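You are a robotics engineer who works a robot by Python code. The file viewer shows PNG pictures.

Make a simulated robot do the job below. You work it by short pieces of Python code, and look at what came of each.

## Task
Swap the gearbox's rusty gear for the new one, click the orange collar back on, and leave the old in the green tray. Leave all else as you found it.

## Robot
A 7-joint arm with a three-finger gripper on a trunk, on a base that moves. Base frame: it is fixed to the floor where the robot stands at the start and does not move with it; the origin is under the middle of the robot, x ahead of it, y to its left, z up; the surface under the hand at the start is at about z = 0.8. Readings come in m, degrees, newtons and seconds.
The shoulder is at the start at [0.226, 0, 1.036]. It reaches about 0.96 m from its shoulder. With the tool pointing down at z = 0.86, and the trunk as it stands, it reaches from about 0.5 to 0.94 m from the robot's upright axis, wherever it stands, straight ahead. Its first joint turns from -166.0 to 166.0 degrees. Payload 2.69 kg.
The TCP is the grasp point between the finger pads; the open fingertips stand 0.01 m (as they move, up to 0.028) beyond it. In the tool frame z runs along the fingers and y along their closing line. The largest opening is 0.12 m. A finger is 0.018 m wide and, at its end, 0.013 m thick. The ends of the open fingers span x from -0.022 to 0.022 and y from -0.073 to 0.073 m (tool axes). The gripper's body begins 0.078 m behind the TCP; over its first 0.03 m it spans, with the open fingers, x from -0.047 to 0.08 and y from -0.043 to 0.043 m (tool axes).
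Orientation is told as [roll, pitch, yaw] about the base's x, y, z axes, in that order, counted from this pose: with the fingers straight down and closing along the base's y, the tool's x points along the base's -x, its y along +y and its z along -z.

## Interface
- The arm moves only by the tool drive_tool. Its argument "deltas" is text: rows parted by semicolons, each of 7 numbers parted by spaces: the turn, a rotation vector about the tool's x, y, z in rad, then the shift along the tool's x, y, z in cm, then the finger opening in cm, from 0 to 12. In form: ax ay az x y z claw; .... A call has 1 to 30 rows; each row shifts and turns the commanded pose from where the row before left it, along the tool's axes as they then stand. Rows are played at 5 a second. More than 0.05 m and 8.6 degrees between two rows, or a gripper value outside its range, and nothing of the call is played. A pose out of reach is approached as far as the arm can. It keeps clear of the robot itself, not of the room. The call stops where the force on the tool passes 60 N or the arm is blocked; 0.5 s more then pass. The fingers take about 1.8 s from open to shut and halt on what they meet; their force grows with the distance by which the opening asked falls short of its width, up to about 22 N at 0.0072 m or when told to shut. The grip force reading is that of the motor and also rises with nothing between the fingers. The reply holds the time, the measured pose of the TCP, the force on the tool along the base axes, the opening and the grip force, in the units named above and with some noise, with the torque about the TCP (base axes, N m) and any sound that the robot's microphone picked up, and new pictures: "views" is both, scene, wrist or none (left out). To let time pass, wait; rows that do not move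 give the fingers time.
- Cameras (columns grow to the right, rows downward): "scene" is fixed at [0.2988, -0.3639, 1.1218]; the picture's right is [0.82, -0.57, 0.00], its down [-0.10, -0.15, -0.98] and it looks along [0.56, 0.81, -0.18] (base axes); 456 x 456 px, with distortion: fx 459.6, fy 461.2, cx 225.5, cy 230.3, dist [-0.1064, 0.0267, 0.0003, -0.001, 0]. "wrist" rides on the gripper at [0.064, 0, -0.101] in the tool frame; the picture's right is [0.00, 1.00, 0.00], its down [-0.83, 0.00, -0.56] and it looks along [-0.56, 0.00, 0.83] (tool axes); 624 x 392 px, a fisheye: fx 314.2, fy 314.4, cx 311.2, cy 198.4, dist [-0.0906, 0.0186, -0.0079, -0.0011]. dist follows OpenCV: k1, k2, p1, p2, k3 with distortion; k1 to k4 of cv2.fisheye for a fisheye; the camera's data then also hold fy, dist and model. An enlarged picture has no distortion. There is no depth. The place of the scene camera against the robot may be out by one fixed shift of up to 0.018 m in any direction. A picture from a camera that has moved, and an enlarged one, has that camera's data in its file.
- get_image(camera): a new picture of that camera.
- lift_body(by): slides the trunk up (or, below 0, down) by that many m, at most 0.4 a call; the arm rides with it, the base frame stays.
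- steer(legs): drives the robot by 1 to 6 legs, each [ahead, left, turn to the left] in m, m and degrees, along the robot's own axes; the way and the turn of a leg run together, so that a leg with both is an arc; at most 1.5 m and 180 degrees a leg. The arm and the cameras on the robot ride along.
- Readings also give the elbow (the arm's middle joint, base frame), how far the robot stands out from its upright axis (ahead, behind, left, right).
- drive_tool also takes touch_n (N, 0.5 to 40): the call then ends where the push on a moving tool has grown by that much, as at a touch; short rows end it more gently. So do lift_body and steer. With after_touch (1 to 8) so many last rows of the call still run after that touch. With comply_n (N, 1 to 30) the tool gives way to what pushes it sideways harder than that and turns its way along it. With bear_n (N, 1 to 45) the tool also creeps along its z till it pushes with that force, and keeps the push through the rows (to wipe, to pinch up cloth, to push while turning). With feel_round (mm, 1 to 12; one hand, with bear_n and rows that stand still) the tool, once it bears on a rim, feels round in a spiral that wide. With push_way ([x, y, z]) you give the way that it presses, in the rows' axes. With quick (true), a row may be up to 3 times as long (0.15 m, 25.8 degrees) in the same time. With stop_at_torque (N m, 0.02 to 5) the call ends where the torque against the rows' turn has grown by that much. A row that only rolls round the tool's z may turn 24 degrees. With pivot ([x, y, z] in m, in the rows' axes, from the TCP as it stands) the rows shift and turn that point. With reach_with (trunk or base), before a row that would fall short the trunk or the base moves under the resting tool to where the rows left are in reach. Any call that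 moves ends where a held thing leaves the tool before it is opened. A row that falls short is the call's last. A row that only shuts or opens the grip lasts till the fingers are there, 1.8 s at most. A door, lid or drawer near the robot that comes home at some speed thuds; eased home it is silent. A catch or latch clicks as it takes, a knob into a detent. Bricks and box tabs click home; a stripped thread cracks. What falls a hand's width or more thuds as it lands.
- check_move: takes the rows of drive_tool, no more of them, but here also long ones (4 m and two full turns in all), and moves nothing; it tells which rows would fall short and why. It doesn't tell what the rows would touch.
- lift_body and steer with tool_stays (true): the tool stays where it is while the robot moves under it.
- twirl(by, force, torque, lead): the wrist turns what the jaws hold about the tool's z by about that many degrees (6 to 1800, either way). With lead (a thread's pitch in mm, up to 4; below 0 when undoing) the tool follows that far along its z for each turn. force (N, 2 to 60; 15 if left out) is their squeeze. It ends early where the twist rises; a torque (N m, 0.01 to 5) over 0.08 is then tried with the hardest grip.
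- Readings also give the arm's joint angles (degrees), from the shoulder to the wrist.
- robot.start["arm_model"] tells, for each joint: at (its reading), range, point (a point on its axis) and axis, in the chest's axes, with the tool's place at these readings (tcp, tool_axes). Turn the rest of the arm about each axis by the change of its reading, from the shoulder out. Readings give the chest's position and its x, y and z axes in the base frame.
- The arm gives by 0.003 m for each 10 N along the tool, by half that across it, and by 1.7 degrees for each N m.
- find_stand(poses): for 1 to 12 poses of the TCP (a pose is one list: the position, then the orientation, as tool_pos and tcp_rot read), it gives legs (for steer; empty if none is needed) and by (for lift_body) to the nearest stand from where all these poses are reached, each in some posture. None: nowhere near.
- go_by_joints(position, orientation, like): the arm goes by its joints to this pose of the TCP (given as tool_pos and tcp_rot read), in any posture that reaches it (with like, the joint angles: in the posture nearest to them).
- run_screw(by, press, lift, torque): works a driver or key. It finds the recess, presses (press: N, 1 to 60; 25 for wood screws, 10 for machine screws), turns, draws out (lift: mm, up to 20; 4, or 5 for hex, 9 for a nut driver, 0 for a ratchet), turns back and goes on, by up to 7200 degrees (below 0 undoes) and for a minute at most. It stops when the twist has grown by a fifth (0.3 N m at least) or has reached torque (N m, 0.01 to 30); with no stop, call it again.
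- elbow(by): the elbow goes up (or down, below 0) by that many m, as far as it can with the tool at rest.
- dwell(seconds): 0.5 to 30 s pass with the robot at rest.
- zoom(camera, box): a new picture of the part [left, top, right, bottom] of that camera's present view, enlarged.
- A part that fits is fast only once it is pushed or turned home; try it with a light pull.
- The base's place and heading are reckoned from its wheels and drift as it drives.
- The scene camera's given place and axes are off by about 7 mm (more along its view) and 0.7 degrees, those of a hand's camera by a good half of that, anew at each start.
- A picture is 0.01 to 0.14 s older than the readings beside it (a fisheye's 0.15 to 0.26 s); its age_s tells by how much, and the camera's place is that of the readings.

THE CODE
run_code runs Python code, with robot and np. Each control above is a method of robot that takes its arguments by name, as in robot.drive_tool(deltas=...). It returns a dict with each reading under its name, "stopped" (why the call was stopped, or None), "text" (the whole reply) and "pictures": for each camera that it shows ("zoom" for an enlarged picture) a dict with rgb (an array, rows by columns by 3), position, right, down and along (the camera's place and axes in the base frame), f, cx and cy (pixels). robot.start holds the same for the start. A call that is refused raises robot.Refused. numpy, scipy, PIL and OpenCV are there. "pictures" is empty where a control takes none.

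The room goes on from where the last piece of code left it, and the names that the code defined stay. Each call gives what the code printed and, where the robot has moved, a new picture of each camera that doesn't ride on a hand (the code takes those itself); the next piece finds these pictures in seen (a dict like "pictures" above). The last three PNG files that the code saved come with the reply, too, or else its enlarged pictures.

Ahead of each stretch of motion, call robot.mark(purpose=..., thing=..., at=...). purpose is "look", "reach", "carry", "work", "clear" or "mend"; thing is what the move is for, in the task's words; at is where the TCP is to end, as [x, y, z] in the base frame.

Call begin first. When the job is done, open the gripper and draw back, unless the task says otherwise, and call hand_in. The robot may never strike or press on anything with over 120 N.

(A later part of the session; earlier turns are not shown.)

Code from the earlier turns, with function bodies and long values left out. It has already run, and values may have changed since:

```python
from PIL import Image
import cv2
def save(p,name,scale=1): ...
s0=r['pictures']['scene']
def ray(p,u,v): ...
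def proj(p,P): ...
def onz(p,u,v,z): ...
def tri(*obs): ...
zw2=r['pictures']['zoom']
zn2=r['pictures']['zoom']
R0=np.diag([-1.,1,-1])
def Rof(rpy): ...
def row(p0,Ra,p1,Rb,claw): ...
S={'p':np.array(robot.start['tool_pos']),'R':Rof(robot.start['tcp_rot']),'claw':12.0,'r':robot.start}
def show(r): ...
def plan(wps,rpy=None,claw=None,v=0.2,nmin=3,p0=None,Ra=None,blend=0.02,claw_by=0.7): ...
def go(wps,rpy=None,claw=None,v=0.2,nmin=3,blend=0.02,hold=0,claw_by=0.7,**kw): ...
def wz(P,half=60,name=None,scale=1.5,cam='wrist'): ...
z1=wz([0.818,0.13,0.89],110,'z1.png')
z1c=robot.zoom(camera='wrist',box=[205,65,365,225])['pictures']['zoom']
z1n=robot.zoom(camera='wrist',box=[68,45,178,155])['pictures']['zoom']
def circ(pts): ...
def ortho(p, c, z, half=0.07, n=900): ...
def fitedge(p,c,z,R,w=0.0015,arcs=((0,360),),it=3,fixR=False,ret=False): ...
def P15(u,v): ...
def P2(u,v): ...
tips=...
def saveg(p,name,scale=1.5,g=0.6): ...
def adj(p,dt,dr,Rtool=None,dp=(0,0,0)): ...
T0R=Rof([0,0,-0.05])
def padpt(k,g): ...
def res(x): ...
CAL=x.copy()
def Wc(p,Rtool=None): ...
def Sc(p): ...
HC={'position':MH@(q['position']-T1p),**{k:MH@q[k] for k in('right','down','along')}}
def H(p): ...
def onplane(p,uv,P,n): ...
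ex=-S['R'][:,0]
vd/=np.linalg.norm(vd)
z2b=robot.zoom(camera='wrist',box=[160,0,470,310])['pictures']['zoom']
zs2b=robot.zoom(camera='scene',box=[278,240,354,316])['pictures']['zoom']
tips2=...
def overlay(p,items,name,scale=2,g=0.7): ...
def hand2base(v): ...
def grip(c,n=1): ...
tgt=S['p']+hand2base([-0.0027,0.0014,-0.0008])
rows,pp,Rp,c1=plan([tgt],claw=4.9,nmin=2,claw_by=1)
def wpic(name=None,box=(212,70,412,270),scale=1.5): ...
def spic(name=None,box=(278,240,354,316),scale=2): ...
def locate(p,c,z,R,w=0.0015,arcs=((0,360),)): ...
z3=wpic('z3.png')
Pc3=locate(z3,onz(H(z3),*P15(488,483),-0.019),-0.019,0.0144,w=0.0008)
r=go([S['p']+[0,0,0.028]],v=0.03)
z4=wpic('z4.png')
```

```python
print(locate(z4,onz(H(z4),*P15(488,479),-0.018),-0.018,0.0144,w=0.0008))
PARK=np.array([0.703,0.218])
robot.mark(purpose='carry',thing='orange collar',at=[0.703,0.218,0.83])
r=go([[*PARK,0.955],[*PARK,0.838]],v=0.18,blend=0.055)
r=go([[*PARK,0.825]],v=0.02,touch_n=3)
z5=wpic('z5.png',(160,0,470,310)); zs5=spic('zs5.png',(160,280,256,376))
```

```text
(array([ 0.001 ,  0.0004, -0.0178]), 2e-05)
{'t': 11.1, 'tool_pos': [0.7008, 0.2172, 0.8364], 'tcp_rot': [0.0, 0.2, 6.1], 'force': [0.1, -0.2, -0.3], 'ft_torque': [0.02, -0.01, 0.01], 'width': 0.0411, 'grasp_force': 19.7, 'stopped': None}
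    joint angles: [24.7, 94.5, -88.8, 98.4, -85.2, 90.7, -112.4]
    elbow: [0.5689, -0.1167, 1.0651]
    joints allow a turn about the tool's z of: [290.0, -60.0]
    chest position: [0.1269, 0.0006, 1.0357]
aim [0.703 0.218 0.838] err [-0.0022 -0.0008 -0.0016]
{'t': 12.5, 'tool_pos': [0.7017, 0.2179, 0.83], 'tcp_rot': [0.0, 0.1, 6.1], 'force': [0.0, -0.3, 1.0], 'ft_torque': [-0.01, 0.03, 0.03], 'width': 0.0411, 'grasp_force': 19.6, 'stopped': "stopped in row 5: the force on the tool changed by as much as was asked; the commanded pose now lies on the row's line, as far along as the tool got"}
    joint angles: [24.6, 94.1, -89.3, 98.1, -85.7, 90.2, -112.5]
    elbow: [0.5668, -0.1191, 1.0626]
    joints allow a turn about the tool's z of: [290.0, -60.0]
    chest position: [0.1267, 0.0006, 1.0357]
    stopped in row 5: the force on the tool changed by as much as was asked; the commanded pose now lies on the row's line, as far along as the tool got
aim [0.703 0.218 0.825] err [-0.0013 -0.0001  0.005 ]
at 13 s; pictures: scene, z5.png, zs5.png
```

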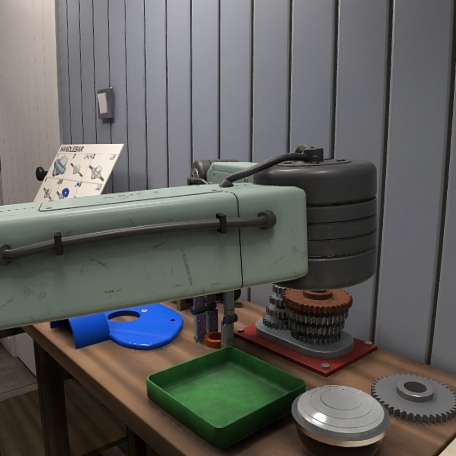

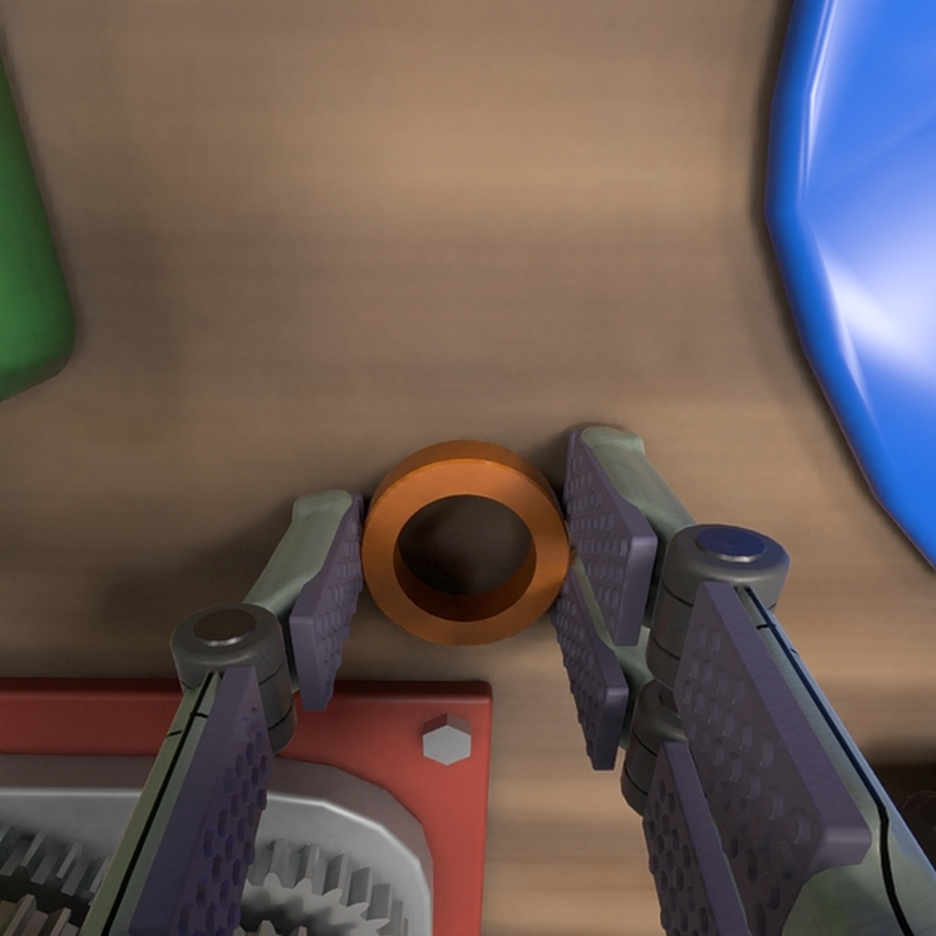

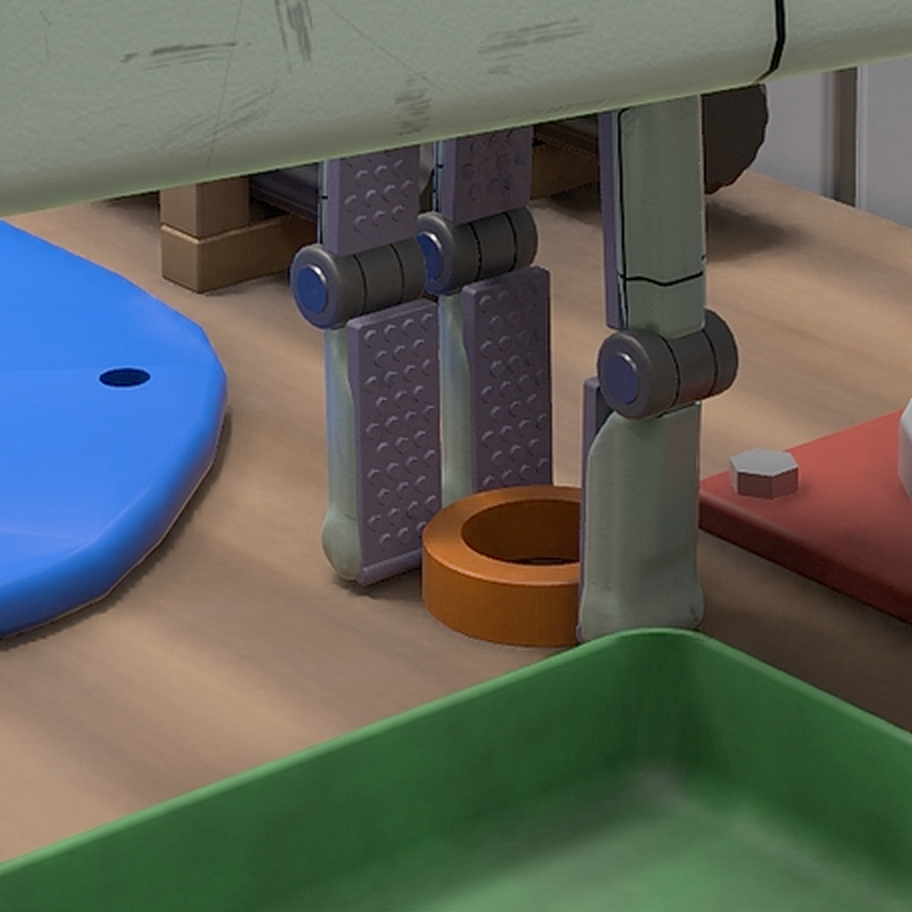

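```python
S['p']=np.array([*PARK,0.8302]); PARK_P=S['p'].copy()
robot.mark(purpose='clear',thing='orange collar',at=[0.703,0.218,0.83])
r=grip(5.6)
SH=np.array([0.8215,0.1113])
robot.mark(purpose='reach',thing='rusty gear',at=[*SH,0.918])
r=go([[*PARK,0.968],[*SH,0.968],[*SH,0.9200]],v=0.17,blend=[0.06,0.022],claw=6.0,hold=1)
z6=wpic('z6.png'); zs6=spic('zs6.png',(278,250,354,326)); z6b=wpic('z6b.png',(160,0,470,310),2)
```

```text
{'t': 13.3, 'tool_pos': [0.7017, 0.2179, 0.8299], 'tcp_rot': [0.0, 0.2, 6.1], 'force': [-0.1, -1.2, 0.1], 'ft_torque': [-0.01, 0.01, -0.01], 'width': 0.0564, 'grasp_force': 0.1, 'stopped': None}
    mean force: [0.18, -0.21, -0.1]
    joint angles: [24.6, 94.1, -89.3, 98.1, -85.7, 90.2, -112.5]
    elbow: [0.5668, -0.1191, 1.0626]
    joints allow a turn about the tool's z of: [290.0, -60.0]
    chest position: [0.1268, 0.0006, 1.0357]
{'t': 16.6, 'tool_pos': [0.8216, 0.1107, 0.92], 'tcp_rot': [0.0, 0.1, 6.1], 'force': [-0.2, -0.5, -0.1], 'ft_torque': [0.03, 0.01, 0.0], 'width': 0.0593, 'grasp_force': 0.1, 'stopped': None}
    joint angles: [27.0, 99.4, -83.9, 74.1, -82.5, 98.4, -137.9]
    elbow: [0.5586, -0.1296, 1.0973]
    joints allow a turn about the tool's z of: [320.0, -30.0]
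    chest position: [0.1268, 0.0006, 1.0357]
aim [0.8215 0.1113 0.92  ] err [ 0.0001 -0.0006  0.    ]
at 17 s; pictures: scene, z6.png, zs6.png, z6b.png
```

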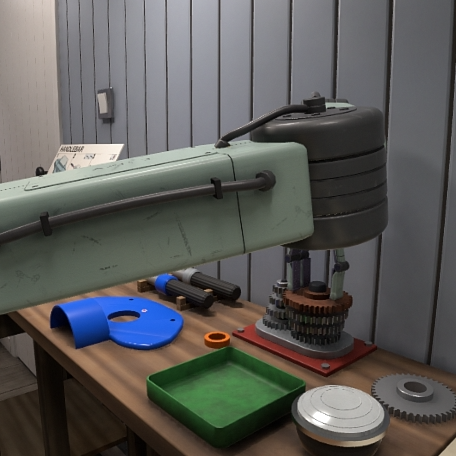

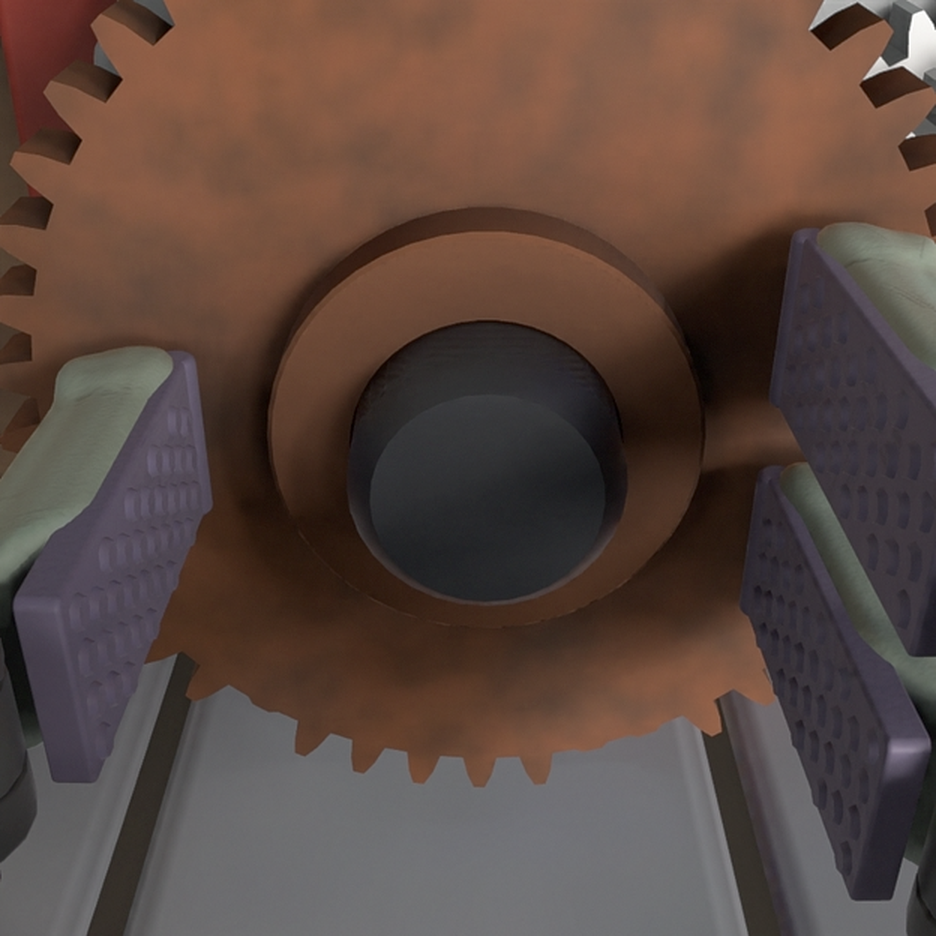

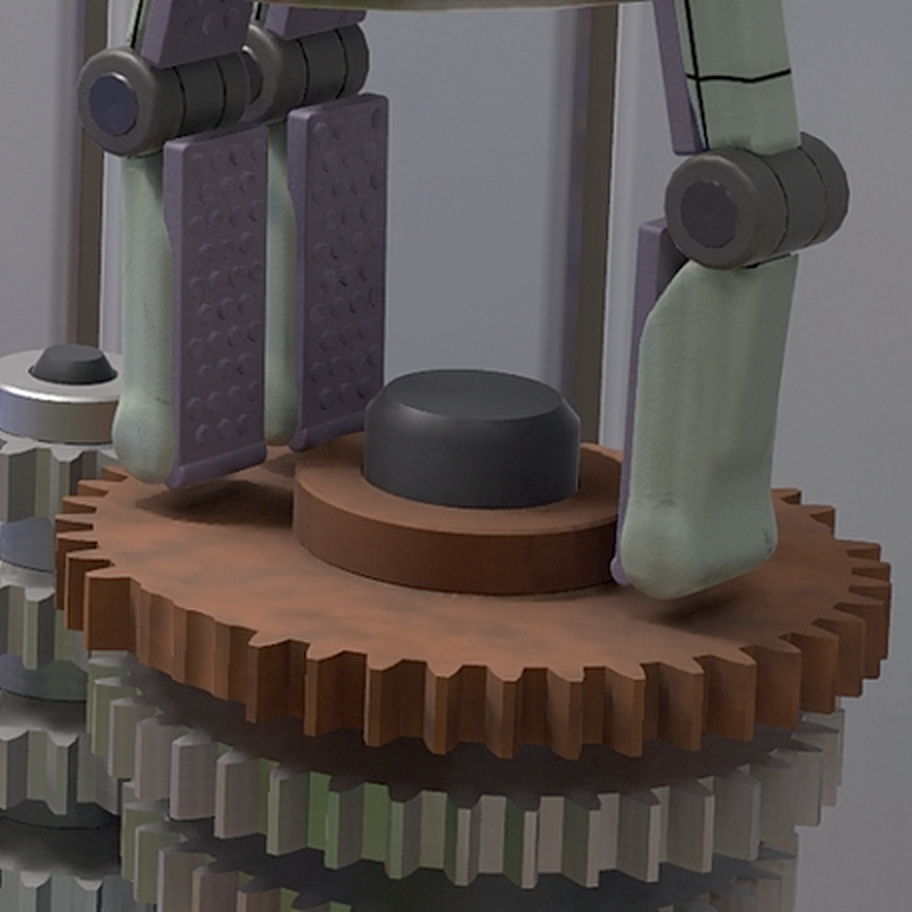

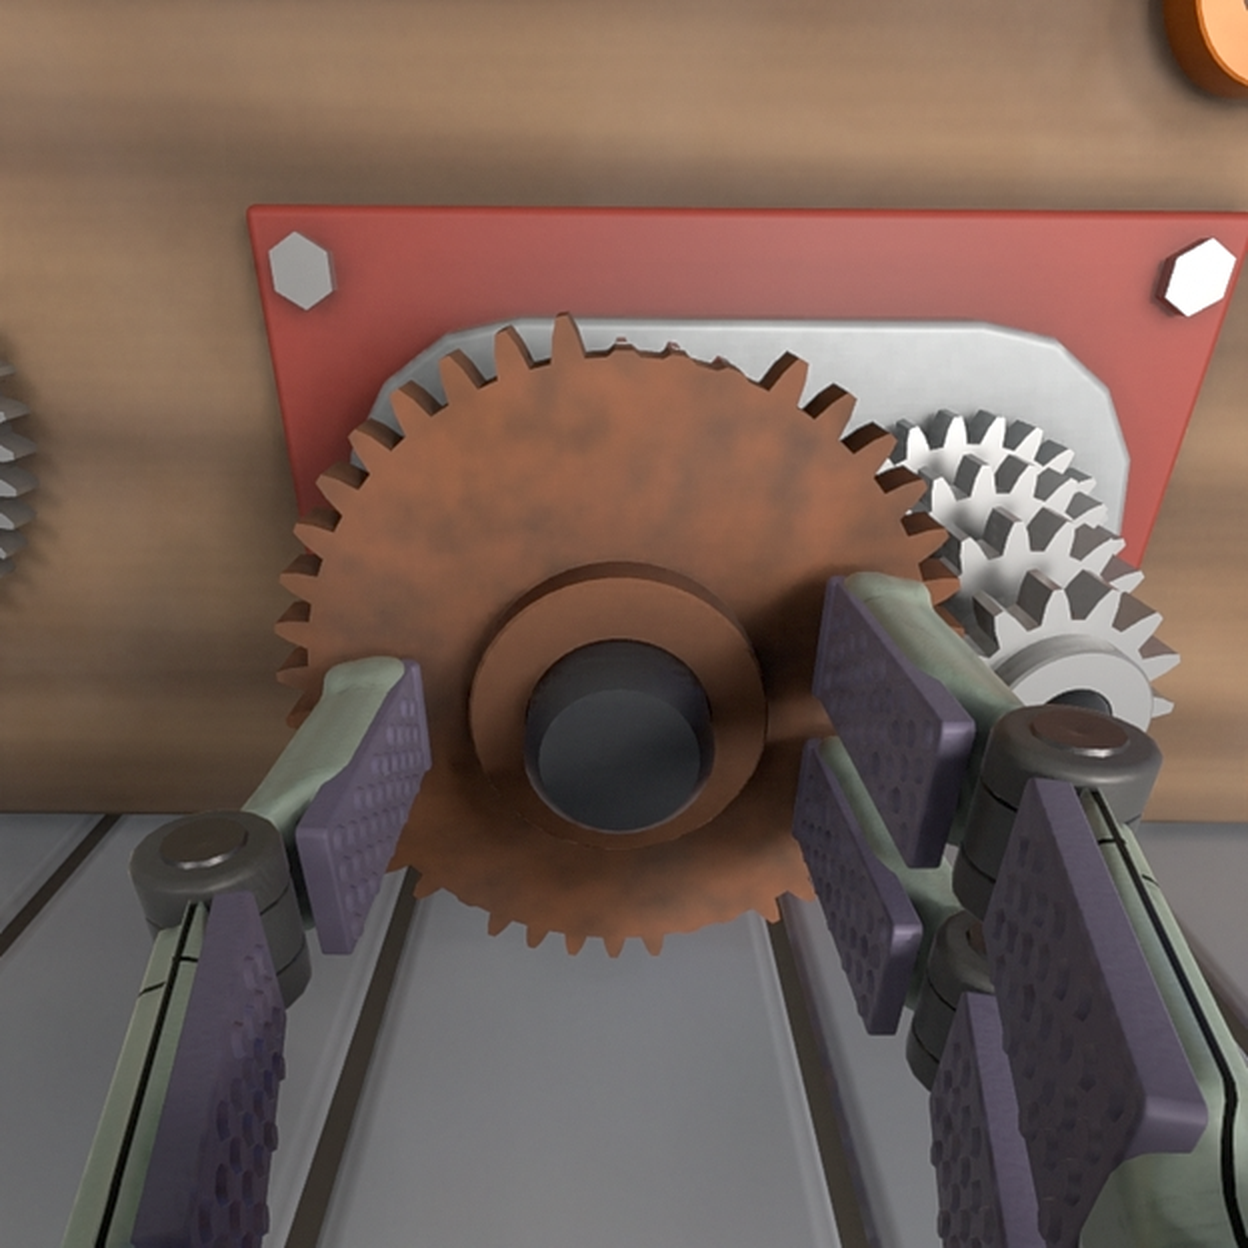

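```python
tips6=[(563,316),(502,331),(444,356),(393,391),(350,434),(317,482),(293,531),(280,581),(275,630),(277,678),(287,725),(389,868),(419,898),(490,934),(531,946),(572,953),(614,956),(657,953),(776,920),(812,898),(960,587),(947,537),(924,486),(894,439),(854,394),(806,361)]
def phase(pts,c,N=42):
    a=np.arctan2(*(np.array(pts)[:,:2]-c).T[::-1]); m=np.exp(1j*N*a).mean(); return np.degrees(np.angle(m))/N,abs(m)
def gearfit(p,uv,z):
    for i in range(3):
        pts=[onz(H(p),*t,z) for t in uv]; c,R,e=circ(pts); z=HC['position'][2]+(z-HC['position'][2])*0.055/R
    return np.r_[c,z],round(e,5),phase(pts,c)
print(gearfit(z6b,[P2(*t) for t in tips6],-0.03))
print(gearfit(z2b,[P2(*t) for t in tips2],-0.04))
print(gearfit(z1c,[P15(*t) for t in tips],-0.09))
for z in (-0.009,-0.011): print('shaft',z,fitedge(H(z6),onz(H(z6),*P15(487,502),z),z,0.0115,w=0.0006))
for z in (-0.022,-0.024): print('hub',z,fitedge(H(z6),onz(H(z6),*P15(487,443),z),z,0.023,w=0.0006))
print(onplane(Sc(zs6),P2(181,488),S['p']-ex*0.0219,ex),onplane(Sc(zs6),P2(615,581),S['p']-ex*0.0088,ex))
C=np.array([.8218,.1113,0])
print('gear top',onplane(Sc(zs6),P2(471,592),C-vd*.023,vd))
```

```text
(array([-0.    ,  0.0003, -0.0326]), np.float64(0.00026), (np.float64(-0.059149508024945584), np.float64(0.9269120726821097)))
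(array([-0.0025,  0.0016, -0.0424]), np.float64(0.00016), (np.float64(-0.18529326594382178), np.float64(0.9639390882197827)))
(array([ 0.0313, -0.0199, -0.0955]), np.float64(0.00013), (np.float64(-0.21602021619835984), np.float64(0.9900589144115843)))
shaft -0.009 (array([-0.0014,  0.0002]), np.float64(0.01132), 4e-05)
shaft -0.011 (array([-0.0003,  0.0003]), np.float64(0.01153), 4e-05)
hub -0.022 (array([-0.0009,  0.0004]), np.float64(0.02277), 0.0001)
hub -0.024 (array([0.0001, 0.0004]), np.float64(0.02314), 9e-05)
[0.7967 0.138  0.8934] [0.8161 0.0784 0.8936]
gear top [0.8064 0.094  0.8895]
at 17 s; pictures: none, as the robot has not moved
```

```python
def close_at(tgt,pre,c):
    rows,pp,Rp,c1=plan([tgt],claw=pre,nmin=2,claw_by=1)
    r=robot.drive_tool(deltas=';'.join(rows+[f'0 0 0 0 0 0 {c}']*2)); S.update(p=pp,claw=c,r=r); show(r); print(pp); return r
r=close_at(S['p']+hand2base([0,0.0002,-0.0025]),5.3,3.6)
z7=wpic('z7.png'); z7b=wpic(None,(160,0,470,310)); zs7=spic(None,(278,250,354,326))
GRIP_GEAR=S['p'].copy()
if 0.042<r['width']<0.048 and abs(r['force'][2])<6:
    robot.mark(purpose='work',thing='rusty gear',at=(S['p']+[0,0,0.045]).round(4).tolist())
    r=go([S['p']+[0,0,0.045]],v=0.04)
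z8=wpic('z8.png'); z8b=wpic(None,(160,0,470,310)); zs8=spic('zs8.png',(266,232,362,328))
```

```text
{'t': 17.9, 'tool_pos': [0.8194, 0.1117, 0.9174], 'tcp_rot': [-0.1, 0.0, 6.1], 'force': [0.5, -0.2, 1.2], 'ft_torque': [-0.06, -0.01, -0.01], 'width': 0.045, 'grasp_force': 19.1, 'stopped': None}
    mean force: [0.96, -0.75, 0.83]
    joint angles: [27.1, 99.3, -84.0, 74.2, -82.6, 98.3, -137.9]
    elbow: [0.5586, -0.1296, 1.0973]
    joints allow a turn about the tool's z of: [320.0, -30.0]
    chest position: [0.1268, 0.0005, 1.0357]
[0.8215 0.1115 0.9175]
{'t': 20.0, 'tool_pos': [0.8216, 0.1119, 0.9618], 'tcp_rot': [-0.1, 0.1, 6.2], 'force': [0.2, 0.0, -6.4], 'ft_torque': [0.02, -0.02, -0.02], 'width': 0.045, 'grasp_force': 19.6, 'stopped': None}
    joint angles: [26.0, 102.7, -81.9, 71.1, -80.3, 101.7, -139.1]
    elbow: [0.5555, -0.1206, 1.1215]
    joints allow a turn about the tool's z of: [320.0, -30.0]
    chest position: [0.1272, 0.0006, 1.0357]
aim [0.8215 0.1115 0.9625] err [ 0.0001  0.0004 -0.0007]
at 20 s; pictures: scene, z7.png, z8.png, zs8.png
```

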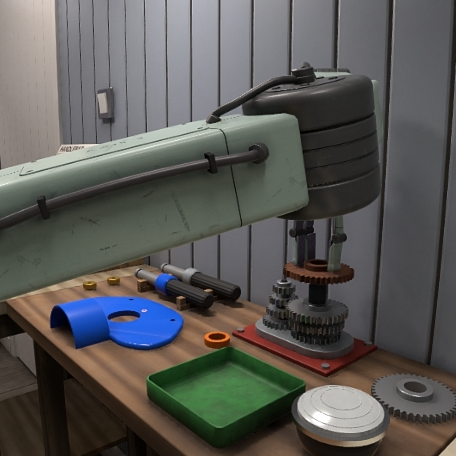

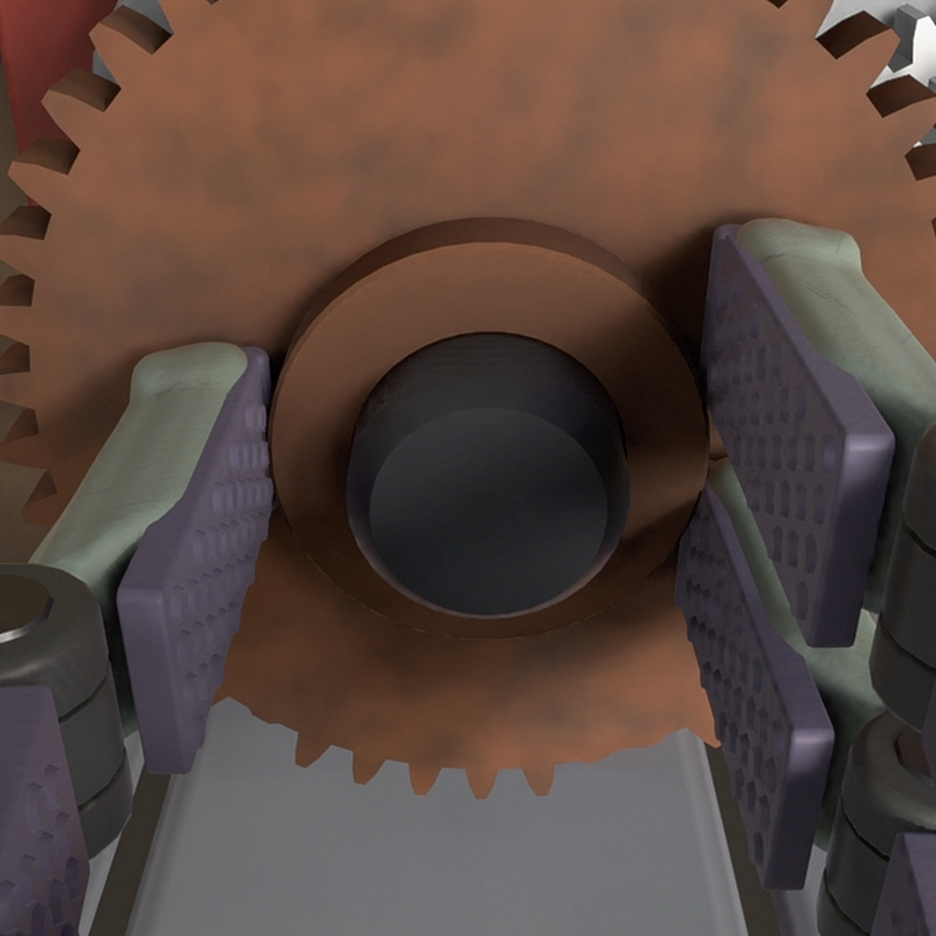

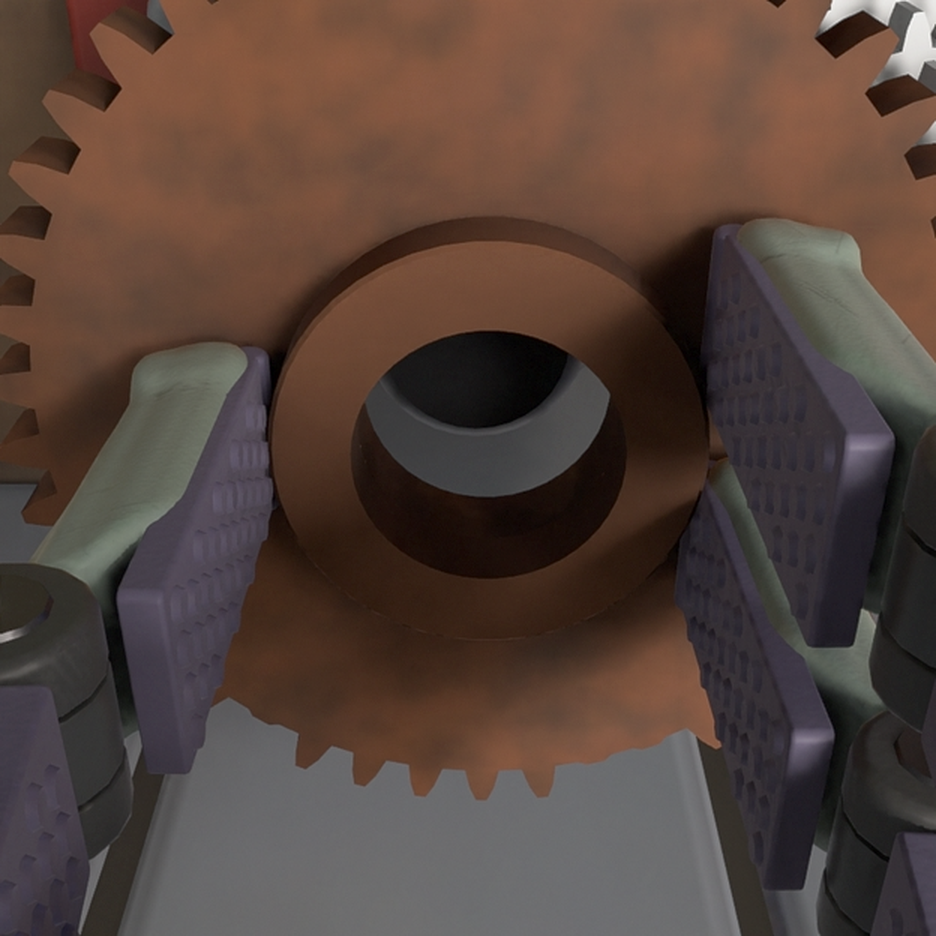

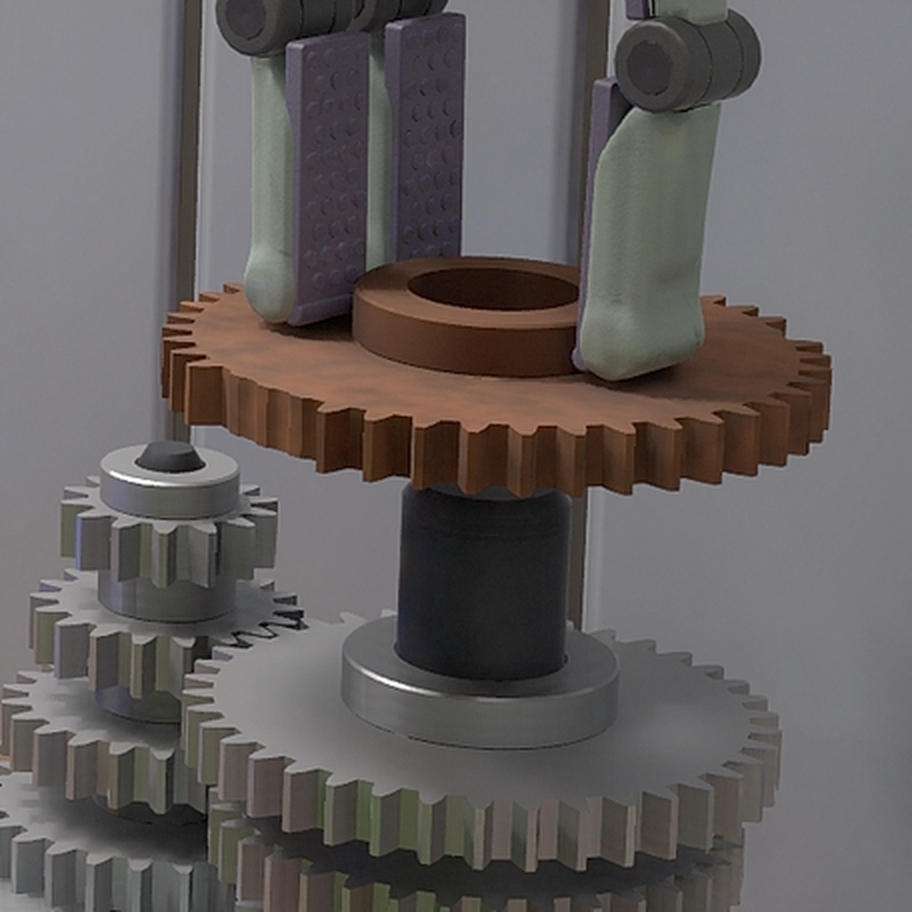

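```python
OLD_IN_HAND=locate(z8,onz(H(z8),*P15(489,460),-0.021),-0.021,0.0144,w=0.0008); print(OLD_IN_HAND)
zt_=robot.zoom(camera='scene',box=[138,280,314,456])['pictures']['zoom']
zw2c=adj(zw2,CAL[:3],CAL[3:6],T0R)
ims=[]
for z in (0.825,0.83):
    a=ortho(Sc(zt_),[0.61,0.065],z,0.11,550); b=ortho(zw2c,[0.61,0.065],z,0.11,550); ims.append(np.hstack([a,b]))
Image.fromarray(np.vstack(ims)).save('tray.png')
print(robot.check_move(deltas=';'.join(plan([[0.607,0.062,0.96],[0.607,0.062,0.843]],blend=0.05)[0]))['text'])
```

```text
(array([ 0.0002,  0.0005, -0.0208]), 2e-05)
every row is in reach
at 20 s; pictures: scene, tray.png
```

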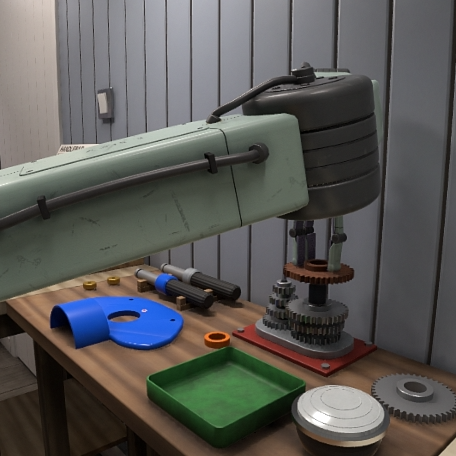

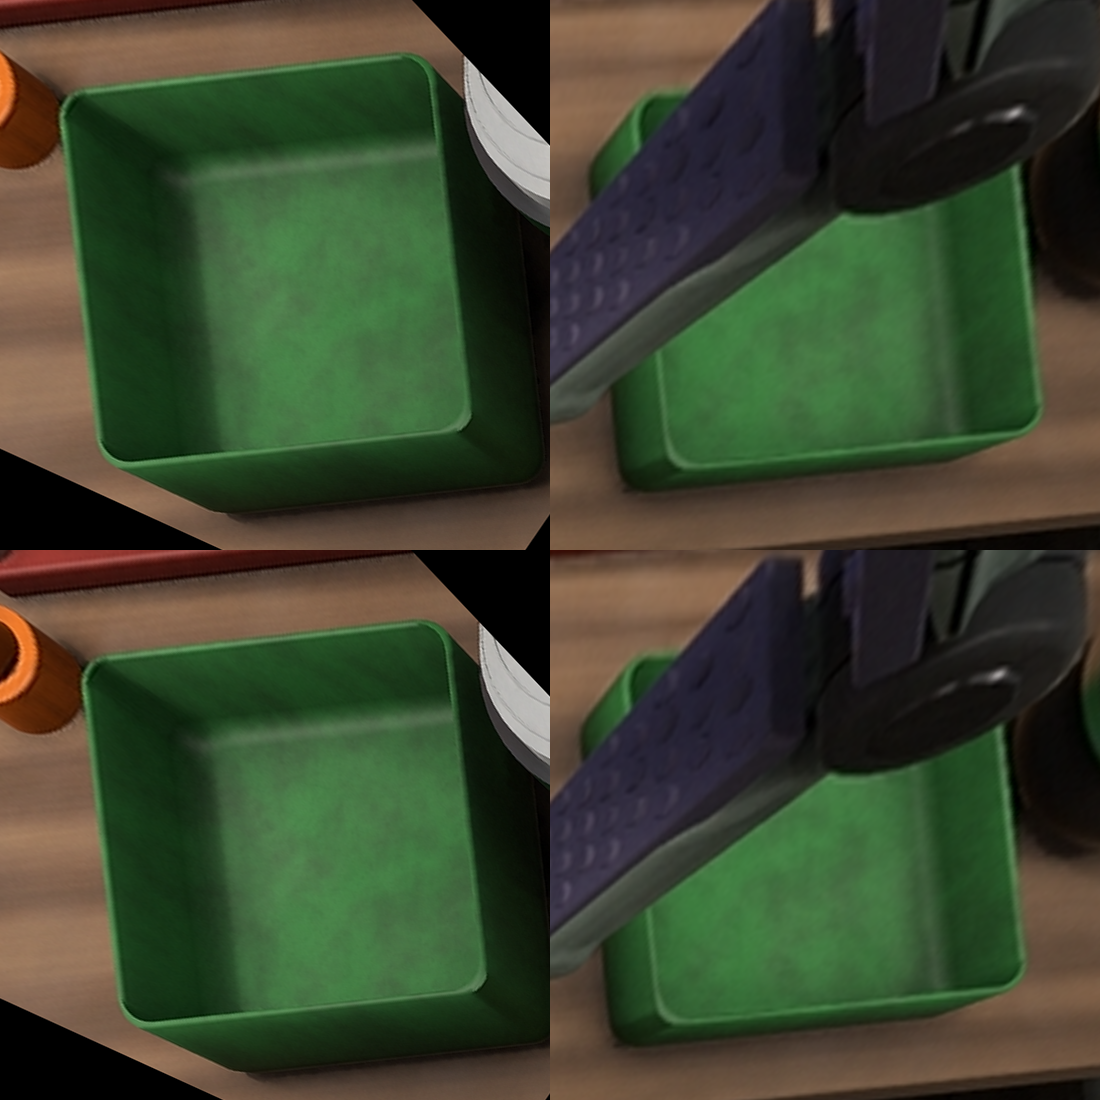

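```python
TR=np.array([0.613,0.065])
robot.mark(purpose='carry',thing='rusty gear',at=[0.613,0.065,0.843])
r=go([[*TR,0.965],[*TR,0.852]],v=0.16,blend=0.045)
r=go([[*TR,0.836]],v=0.025,touch_n=6)
z9=wpic('z9.png',(140,0,490,350))
```

```text
{'t': 23.5, 'tool_pos': [0.6129, 0.0634, 0.8516], 'tcp_rot': [-0.1, 0.1, 6.2], 'force': [0.0, 0.7, -6.0], 'ft_torque': [0.03, 0.03, -0.01], 'width': 0.045, 'grasp_force': 19.0, 'stopped': None}
    joint angles: [53.8, 97.7, -85.5, 125.1, -81.1, 89.3, -114.5]
    elbow: [0.4668, -0.2672, 1.0832]
    joints allow a turn about the tool's z of: [290.0, -50.0]
    chest position: [0.1261, -0.0003, 1.0363]
aim [0.613 0.065 0.852] err [-0.0001 -0.0016 -0.0004]
{'t': 24.9, 'tool_pos': [0.613, 0.065, 0.8437], 'tcp_rot': [-0.1, 0.1, 6.2], 'force': [-0.8, -0.8, -5.5], 'ft_torque': [0.0, -0.01, 0.0], 'width': 0.045, 'grasp_force': 19.1, 'stopped': "stopped in row 5: the force on the tool changed by as much as was asked; the commanded pose now lies on the row's line, as far along as the tool got"}
    joint angles: [53.6, 97.2, -86.5, 125.0, -82.0, 88.7, -114.5]
    elbow: [0.4657, -0.2649, 1.083]
    joints allow a turn about the tool's z of: [290.0, -50.0]
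    chest position: [0.126, -0.0003, 1.0362]
    stopped in row 5: the force on the tool changed by as much as was asked; the commanded pose now lies on the row's line, as far along as the tool got
aim [0.613 0.065 0.836] err [0.     0.     0.0077]
at 25 s; pictures: scene, z9.png
```

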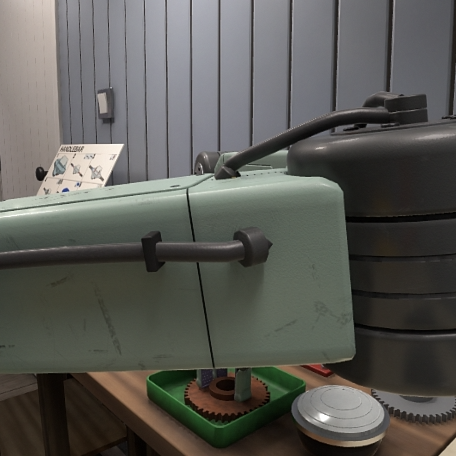

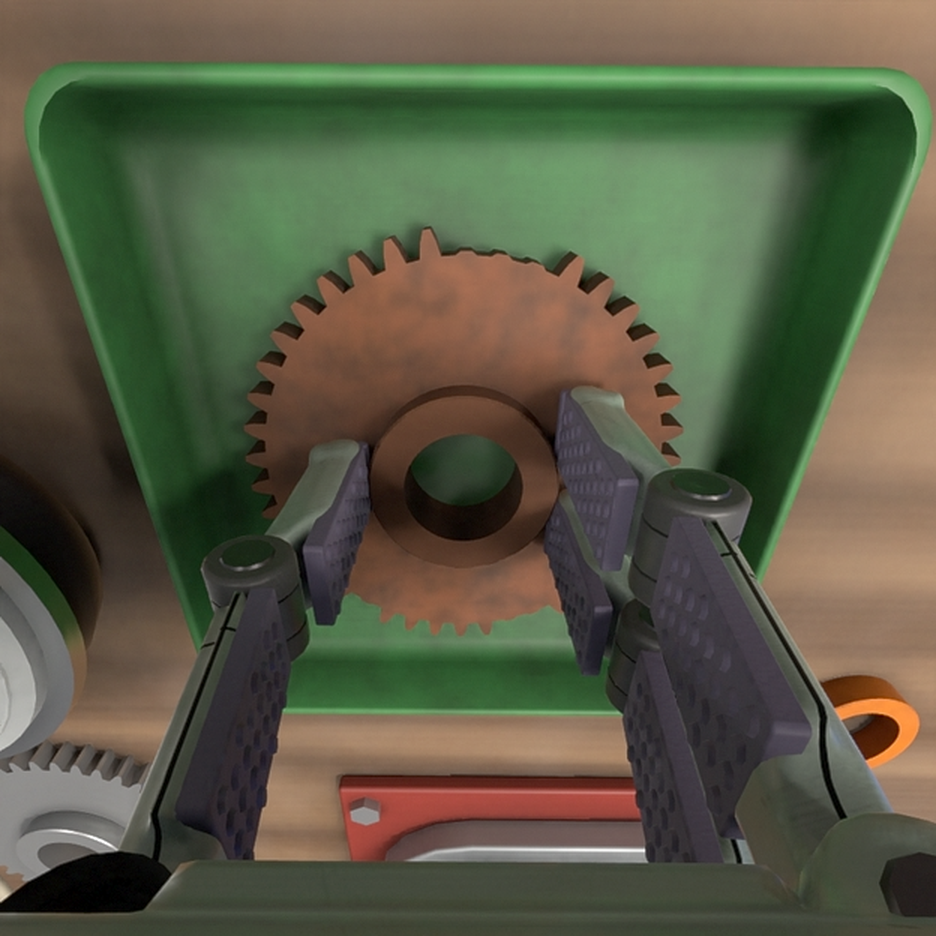

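```python
tipsn=[(457,292),(420,297),(387,307),(359,324),(338,347),(322,375),(312,408),(310,443),(313,480),(323,518),(337,556),(356,593),(380,628),(408,660),(439,690),(472,715),(505,738),(540,756),(575,771),(609,781),(642,787),(673,789),(702,786),(729,780),(754,769),(776,752),(793,733),(807,708),(817,679),(820,646),(819,612),(813,577),(802,542),(785,505),(762,469),(734,433),(701,399),(665,369),(625,342),(583,320),(540,304),(498,295)]
g=gearfit(z1n,[P15(*t) for t in tipsn],-0.17); print(len(tipsn),g)
NG=np.r_[0.8215,0.1116,0.889]+hand2base(g[0]-[0.0313,-0.0199,-0.0955]); print(NG)
print(fitedge(Sc(zn2),NG,0.818,0.0144,w=0.003))
print('jar',onz(Sc(s0),850/2.5,995/2.5,0.855))
```

```text
42 (array([-0.0019, -0.2088, -0.1757]), np.float64(0.0002), (np.float64(1.5113478872642339), np.float64(0.9509837593231981)))
[ 0.8082 -0.0798  0.8088]
(array([ 0.81 , -0.078]), np.float64(0.01365), 0.00038)
jar [ 0.662  -0.0791  0.855 ]
at 25 s; pictures: none, as the robot has not moved
```

```python
S['p']=np.array([*TR,0.8440])
robot.mark(purpose='clear',thing='rusty gear',at=[0.613,0.065,0.844])
r=grip(6.0)
robot.mark(purpose='reach',thing='new gear',at=[0.8083,-0.0793,0.839])
NGxy=[0.8083,-0.0793]
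r=go([[*TR,0.915],[*NGxy,0.915],[*NGxy,0.8418]],rpy=[0,0,7.6],v=0.17,blend=[0.04,0.04],claw=6.2,hold=1)
z10=wpic('z10.png'); zs10=spic('zs10.png',(360,340,456,436)); z10b=wpic('z10b.png',(160,0,470,310),2)
```

```text
{'t': 25.7, 'tool_pos': [0.6131, 0.065, 0.8438], 'tcp_rot': [-0.1, 0.1, 6.2], 'force': [0.3, -0.5, 0.0], 'ft_torque': [0.01, -0.01, 0.05], 'width': 0.0595, 'grasp_force': 0.0, 'stopped': None}
    mean force: [0.04, 0.12, -1.57]
    joint angles: [53.5, 97.2, -86.6, 125.0, -82.0, 88.7, -114.5]
    elbow: [0.4657, -0.2649, 1.083]
    joints allow a turn about the tool's z of: [290.0, -50.0]
    chest position: [0.1258, -0.0003, 1.0363]
{'t': 29.3, 'tool_pos': [0.8085, -0.0797, 0.8401], 'tcp_rot': [-0.1, -0.1, 7.5], 'force': [0.0, -1.0, -1.0], 'ft_torque': [-0.01, 0.0, 0.01], 'width': 0.0627, 'grasp_force': 0.0, 'stopped': None}
    joint angles: [49.0, 94.2, -88.7, 82.5, -86.2, 91.9, -154.0]
    elbow: [0.4891, -0.2471, 1.0633]
    joints allow a turn about the tool's z of: [330.0, -10.0]
    chest position: [0.1258, -0.0003, 1.0363]
aim [ 0.8083 -0.0793  0.8418] err [ 0.0002 -0.0004 -0.0017]
at 29 s; pictures: scene, z10.png, zs10.png, z10b.png
```

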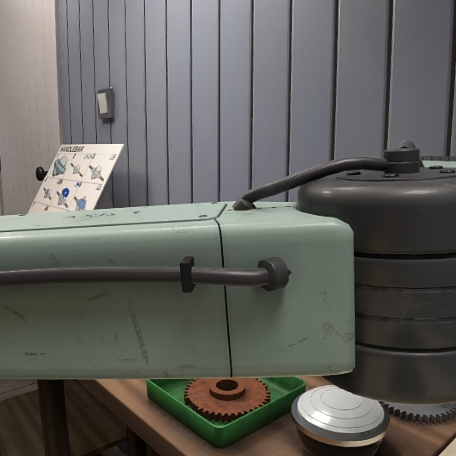

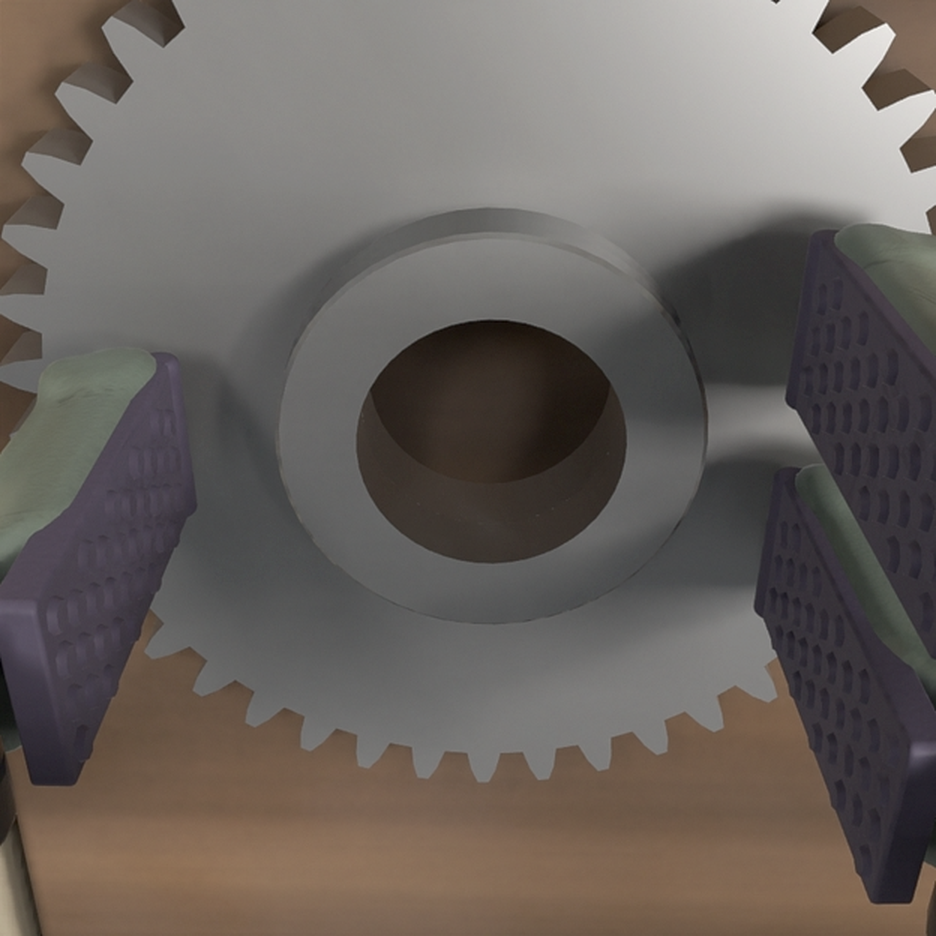

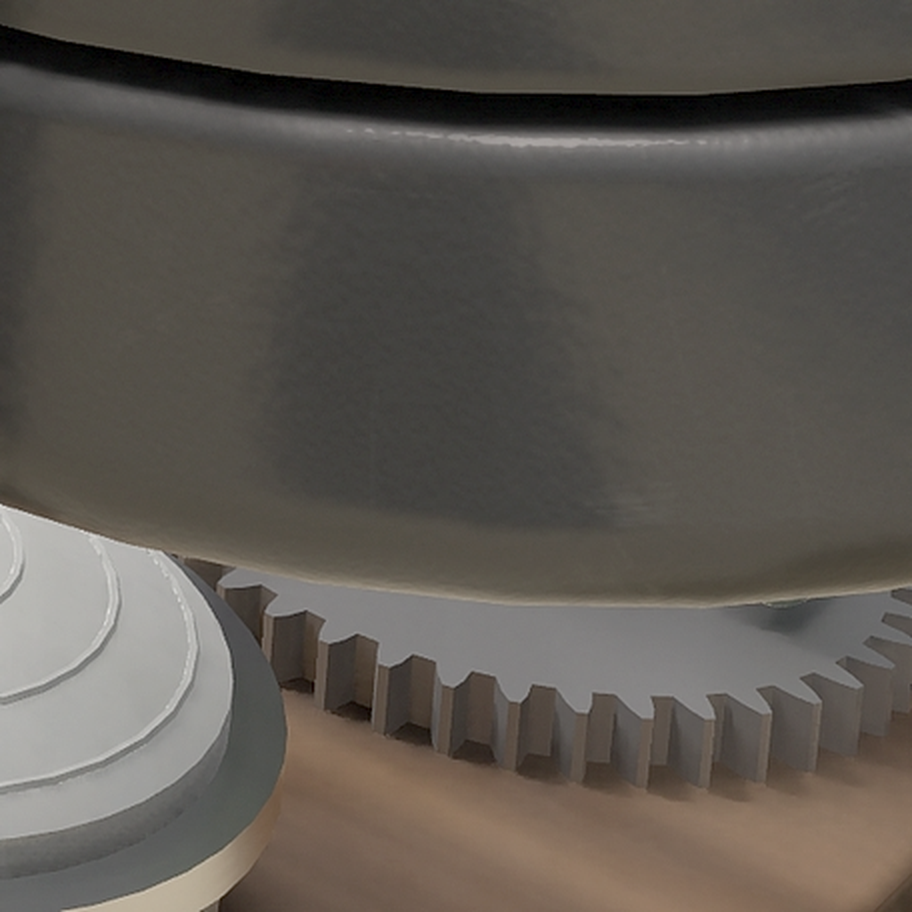

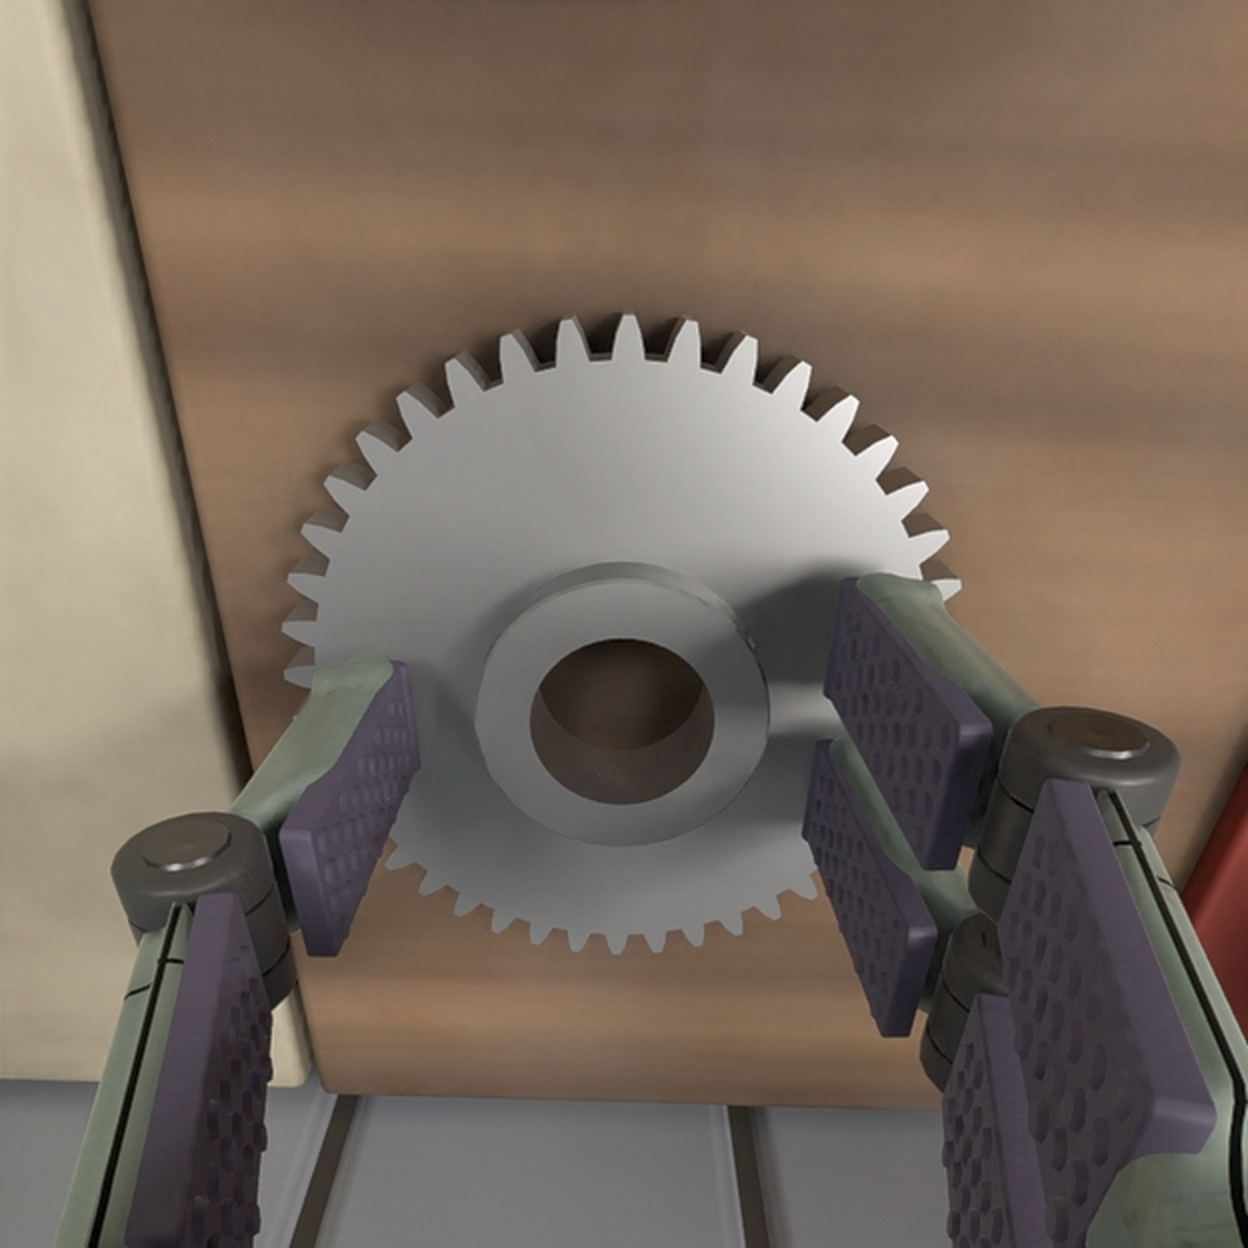

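```python
P,e=locate(z10,onz(H(z10),*P15(491,447),-0.023),-0.023,0.0144,w=0.0008); print(P,e)
d=P-OLD_IN_HAND[0]; print(d)
assert e<1e-4 and np.linalg.norm(d)<0.005
d[2]=max(d[2],-0.0028)
r=close_at(S['p']+hand2base(d),5.3,3.6)
z11=wpic('z11.png'); print(locate(z11,onz(H(z11),*P15(489,460),-0.021),-0.021,0.0144,w=0.0012))
if 0.042<r['width']<0.048 and abs(r['force'][2])<6:
    robot.mark(purpose='carry',thing='new gear',at=GRIP_GEAR.round(4).tolist())
    p=S['p'].copy()
    r=go([[p[0],p[1],0.972],[*GRIP_GEAR[:2],0.972],[*GRIP_GEAR[:2],0.956]],rpy=[0,0,6],v=0.14,blend=[0.045,0.012],hold=1)
z12=wpic('z12.png'); z12b=wpic('z12b.png',(160,0,470,310),2); zs12=spic('zs12.png',(266,232,362,328))
NEW_IN_HAND=locate(z12,onz(H(z12),*P15(489,460),-0.021),-0.021,0.0144,w=0.0012); print(NEW_IN_HAND)
```

```text
[ 0.0005  0.0009 -0.0244] 2e-05
[ 0.0002  0.0004 -0.0036]
{'t': 30.6, 'tool_pos': [0.808, -0.0773, 0.8401], 'tcp_rot': [-0.1, -0.1, 7.5], 'force': [-0.5, 0.4, -0.3], 'ft_torque': [0.05, 0.0, -0.02], 'width': 0.0447, 'grasp_force': 19.7, 'stopped': None}
    mean force: [-0.17, 0.69, 0.21]
    joint angles: [48.9, 94.1, -88.8, 82.4, -86.3, 91.8, -154.0]
    elbow: [0.4865, -0.248, 1.061]
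    joints allow a turn about the tool's z of: [340.0, -10.0]
    chest position: [0.1258, -0.0003, 1.0363]
[ 0.8085 -0.0789  0.839 ]
(array([-0.0002,  0.    , -0.0215]), 2e-05)
{'t': 34.8, 'tool_pos': [0.8209, 0.1114, 0.956], 'tcp_rot': [0.1, 0.2, 6.0], 'force': [-0.3, -0.3, -7.3], 'ft_torque': [0.01, 0.01, 0.0], 'width': 0.0444, 'grasp_force': 18.4, 'stopped': None}
    joint angles: [26.3, 103.9, -84.4, 71.7, -78.4, 99.5, -139.0]
    elbow: [0.5554, -0.1225, 1.1251]
    joints allow a turn about the tool's z of: [320.0, -30.0]
    chest position: [0.1262, -0.0002, 1.0362]
aim [0.8215 0.1115 0.956 ] err [-0.0006 -0.0001  0.    ]
(array([-0.0003,  0.    , -0.0222]), 4e-05)
at 35 s; pictures: scene, z12.png, z12b.png, zs12.png
```

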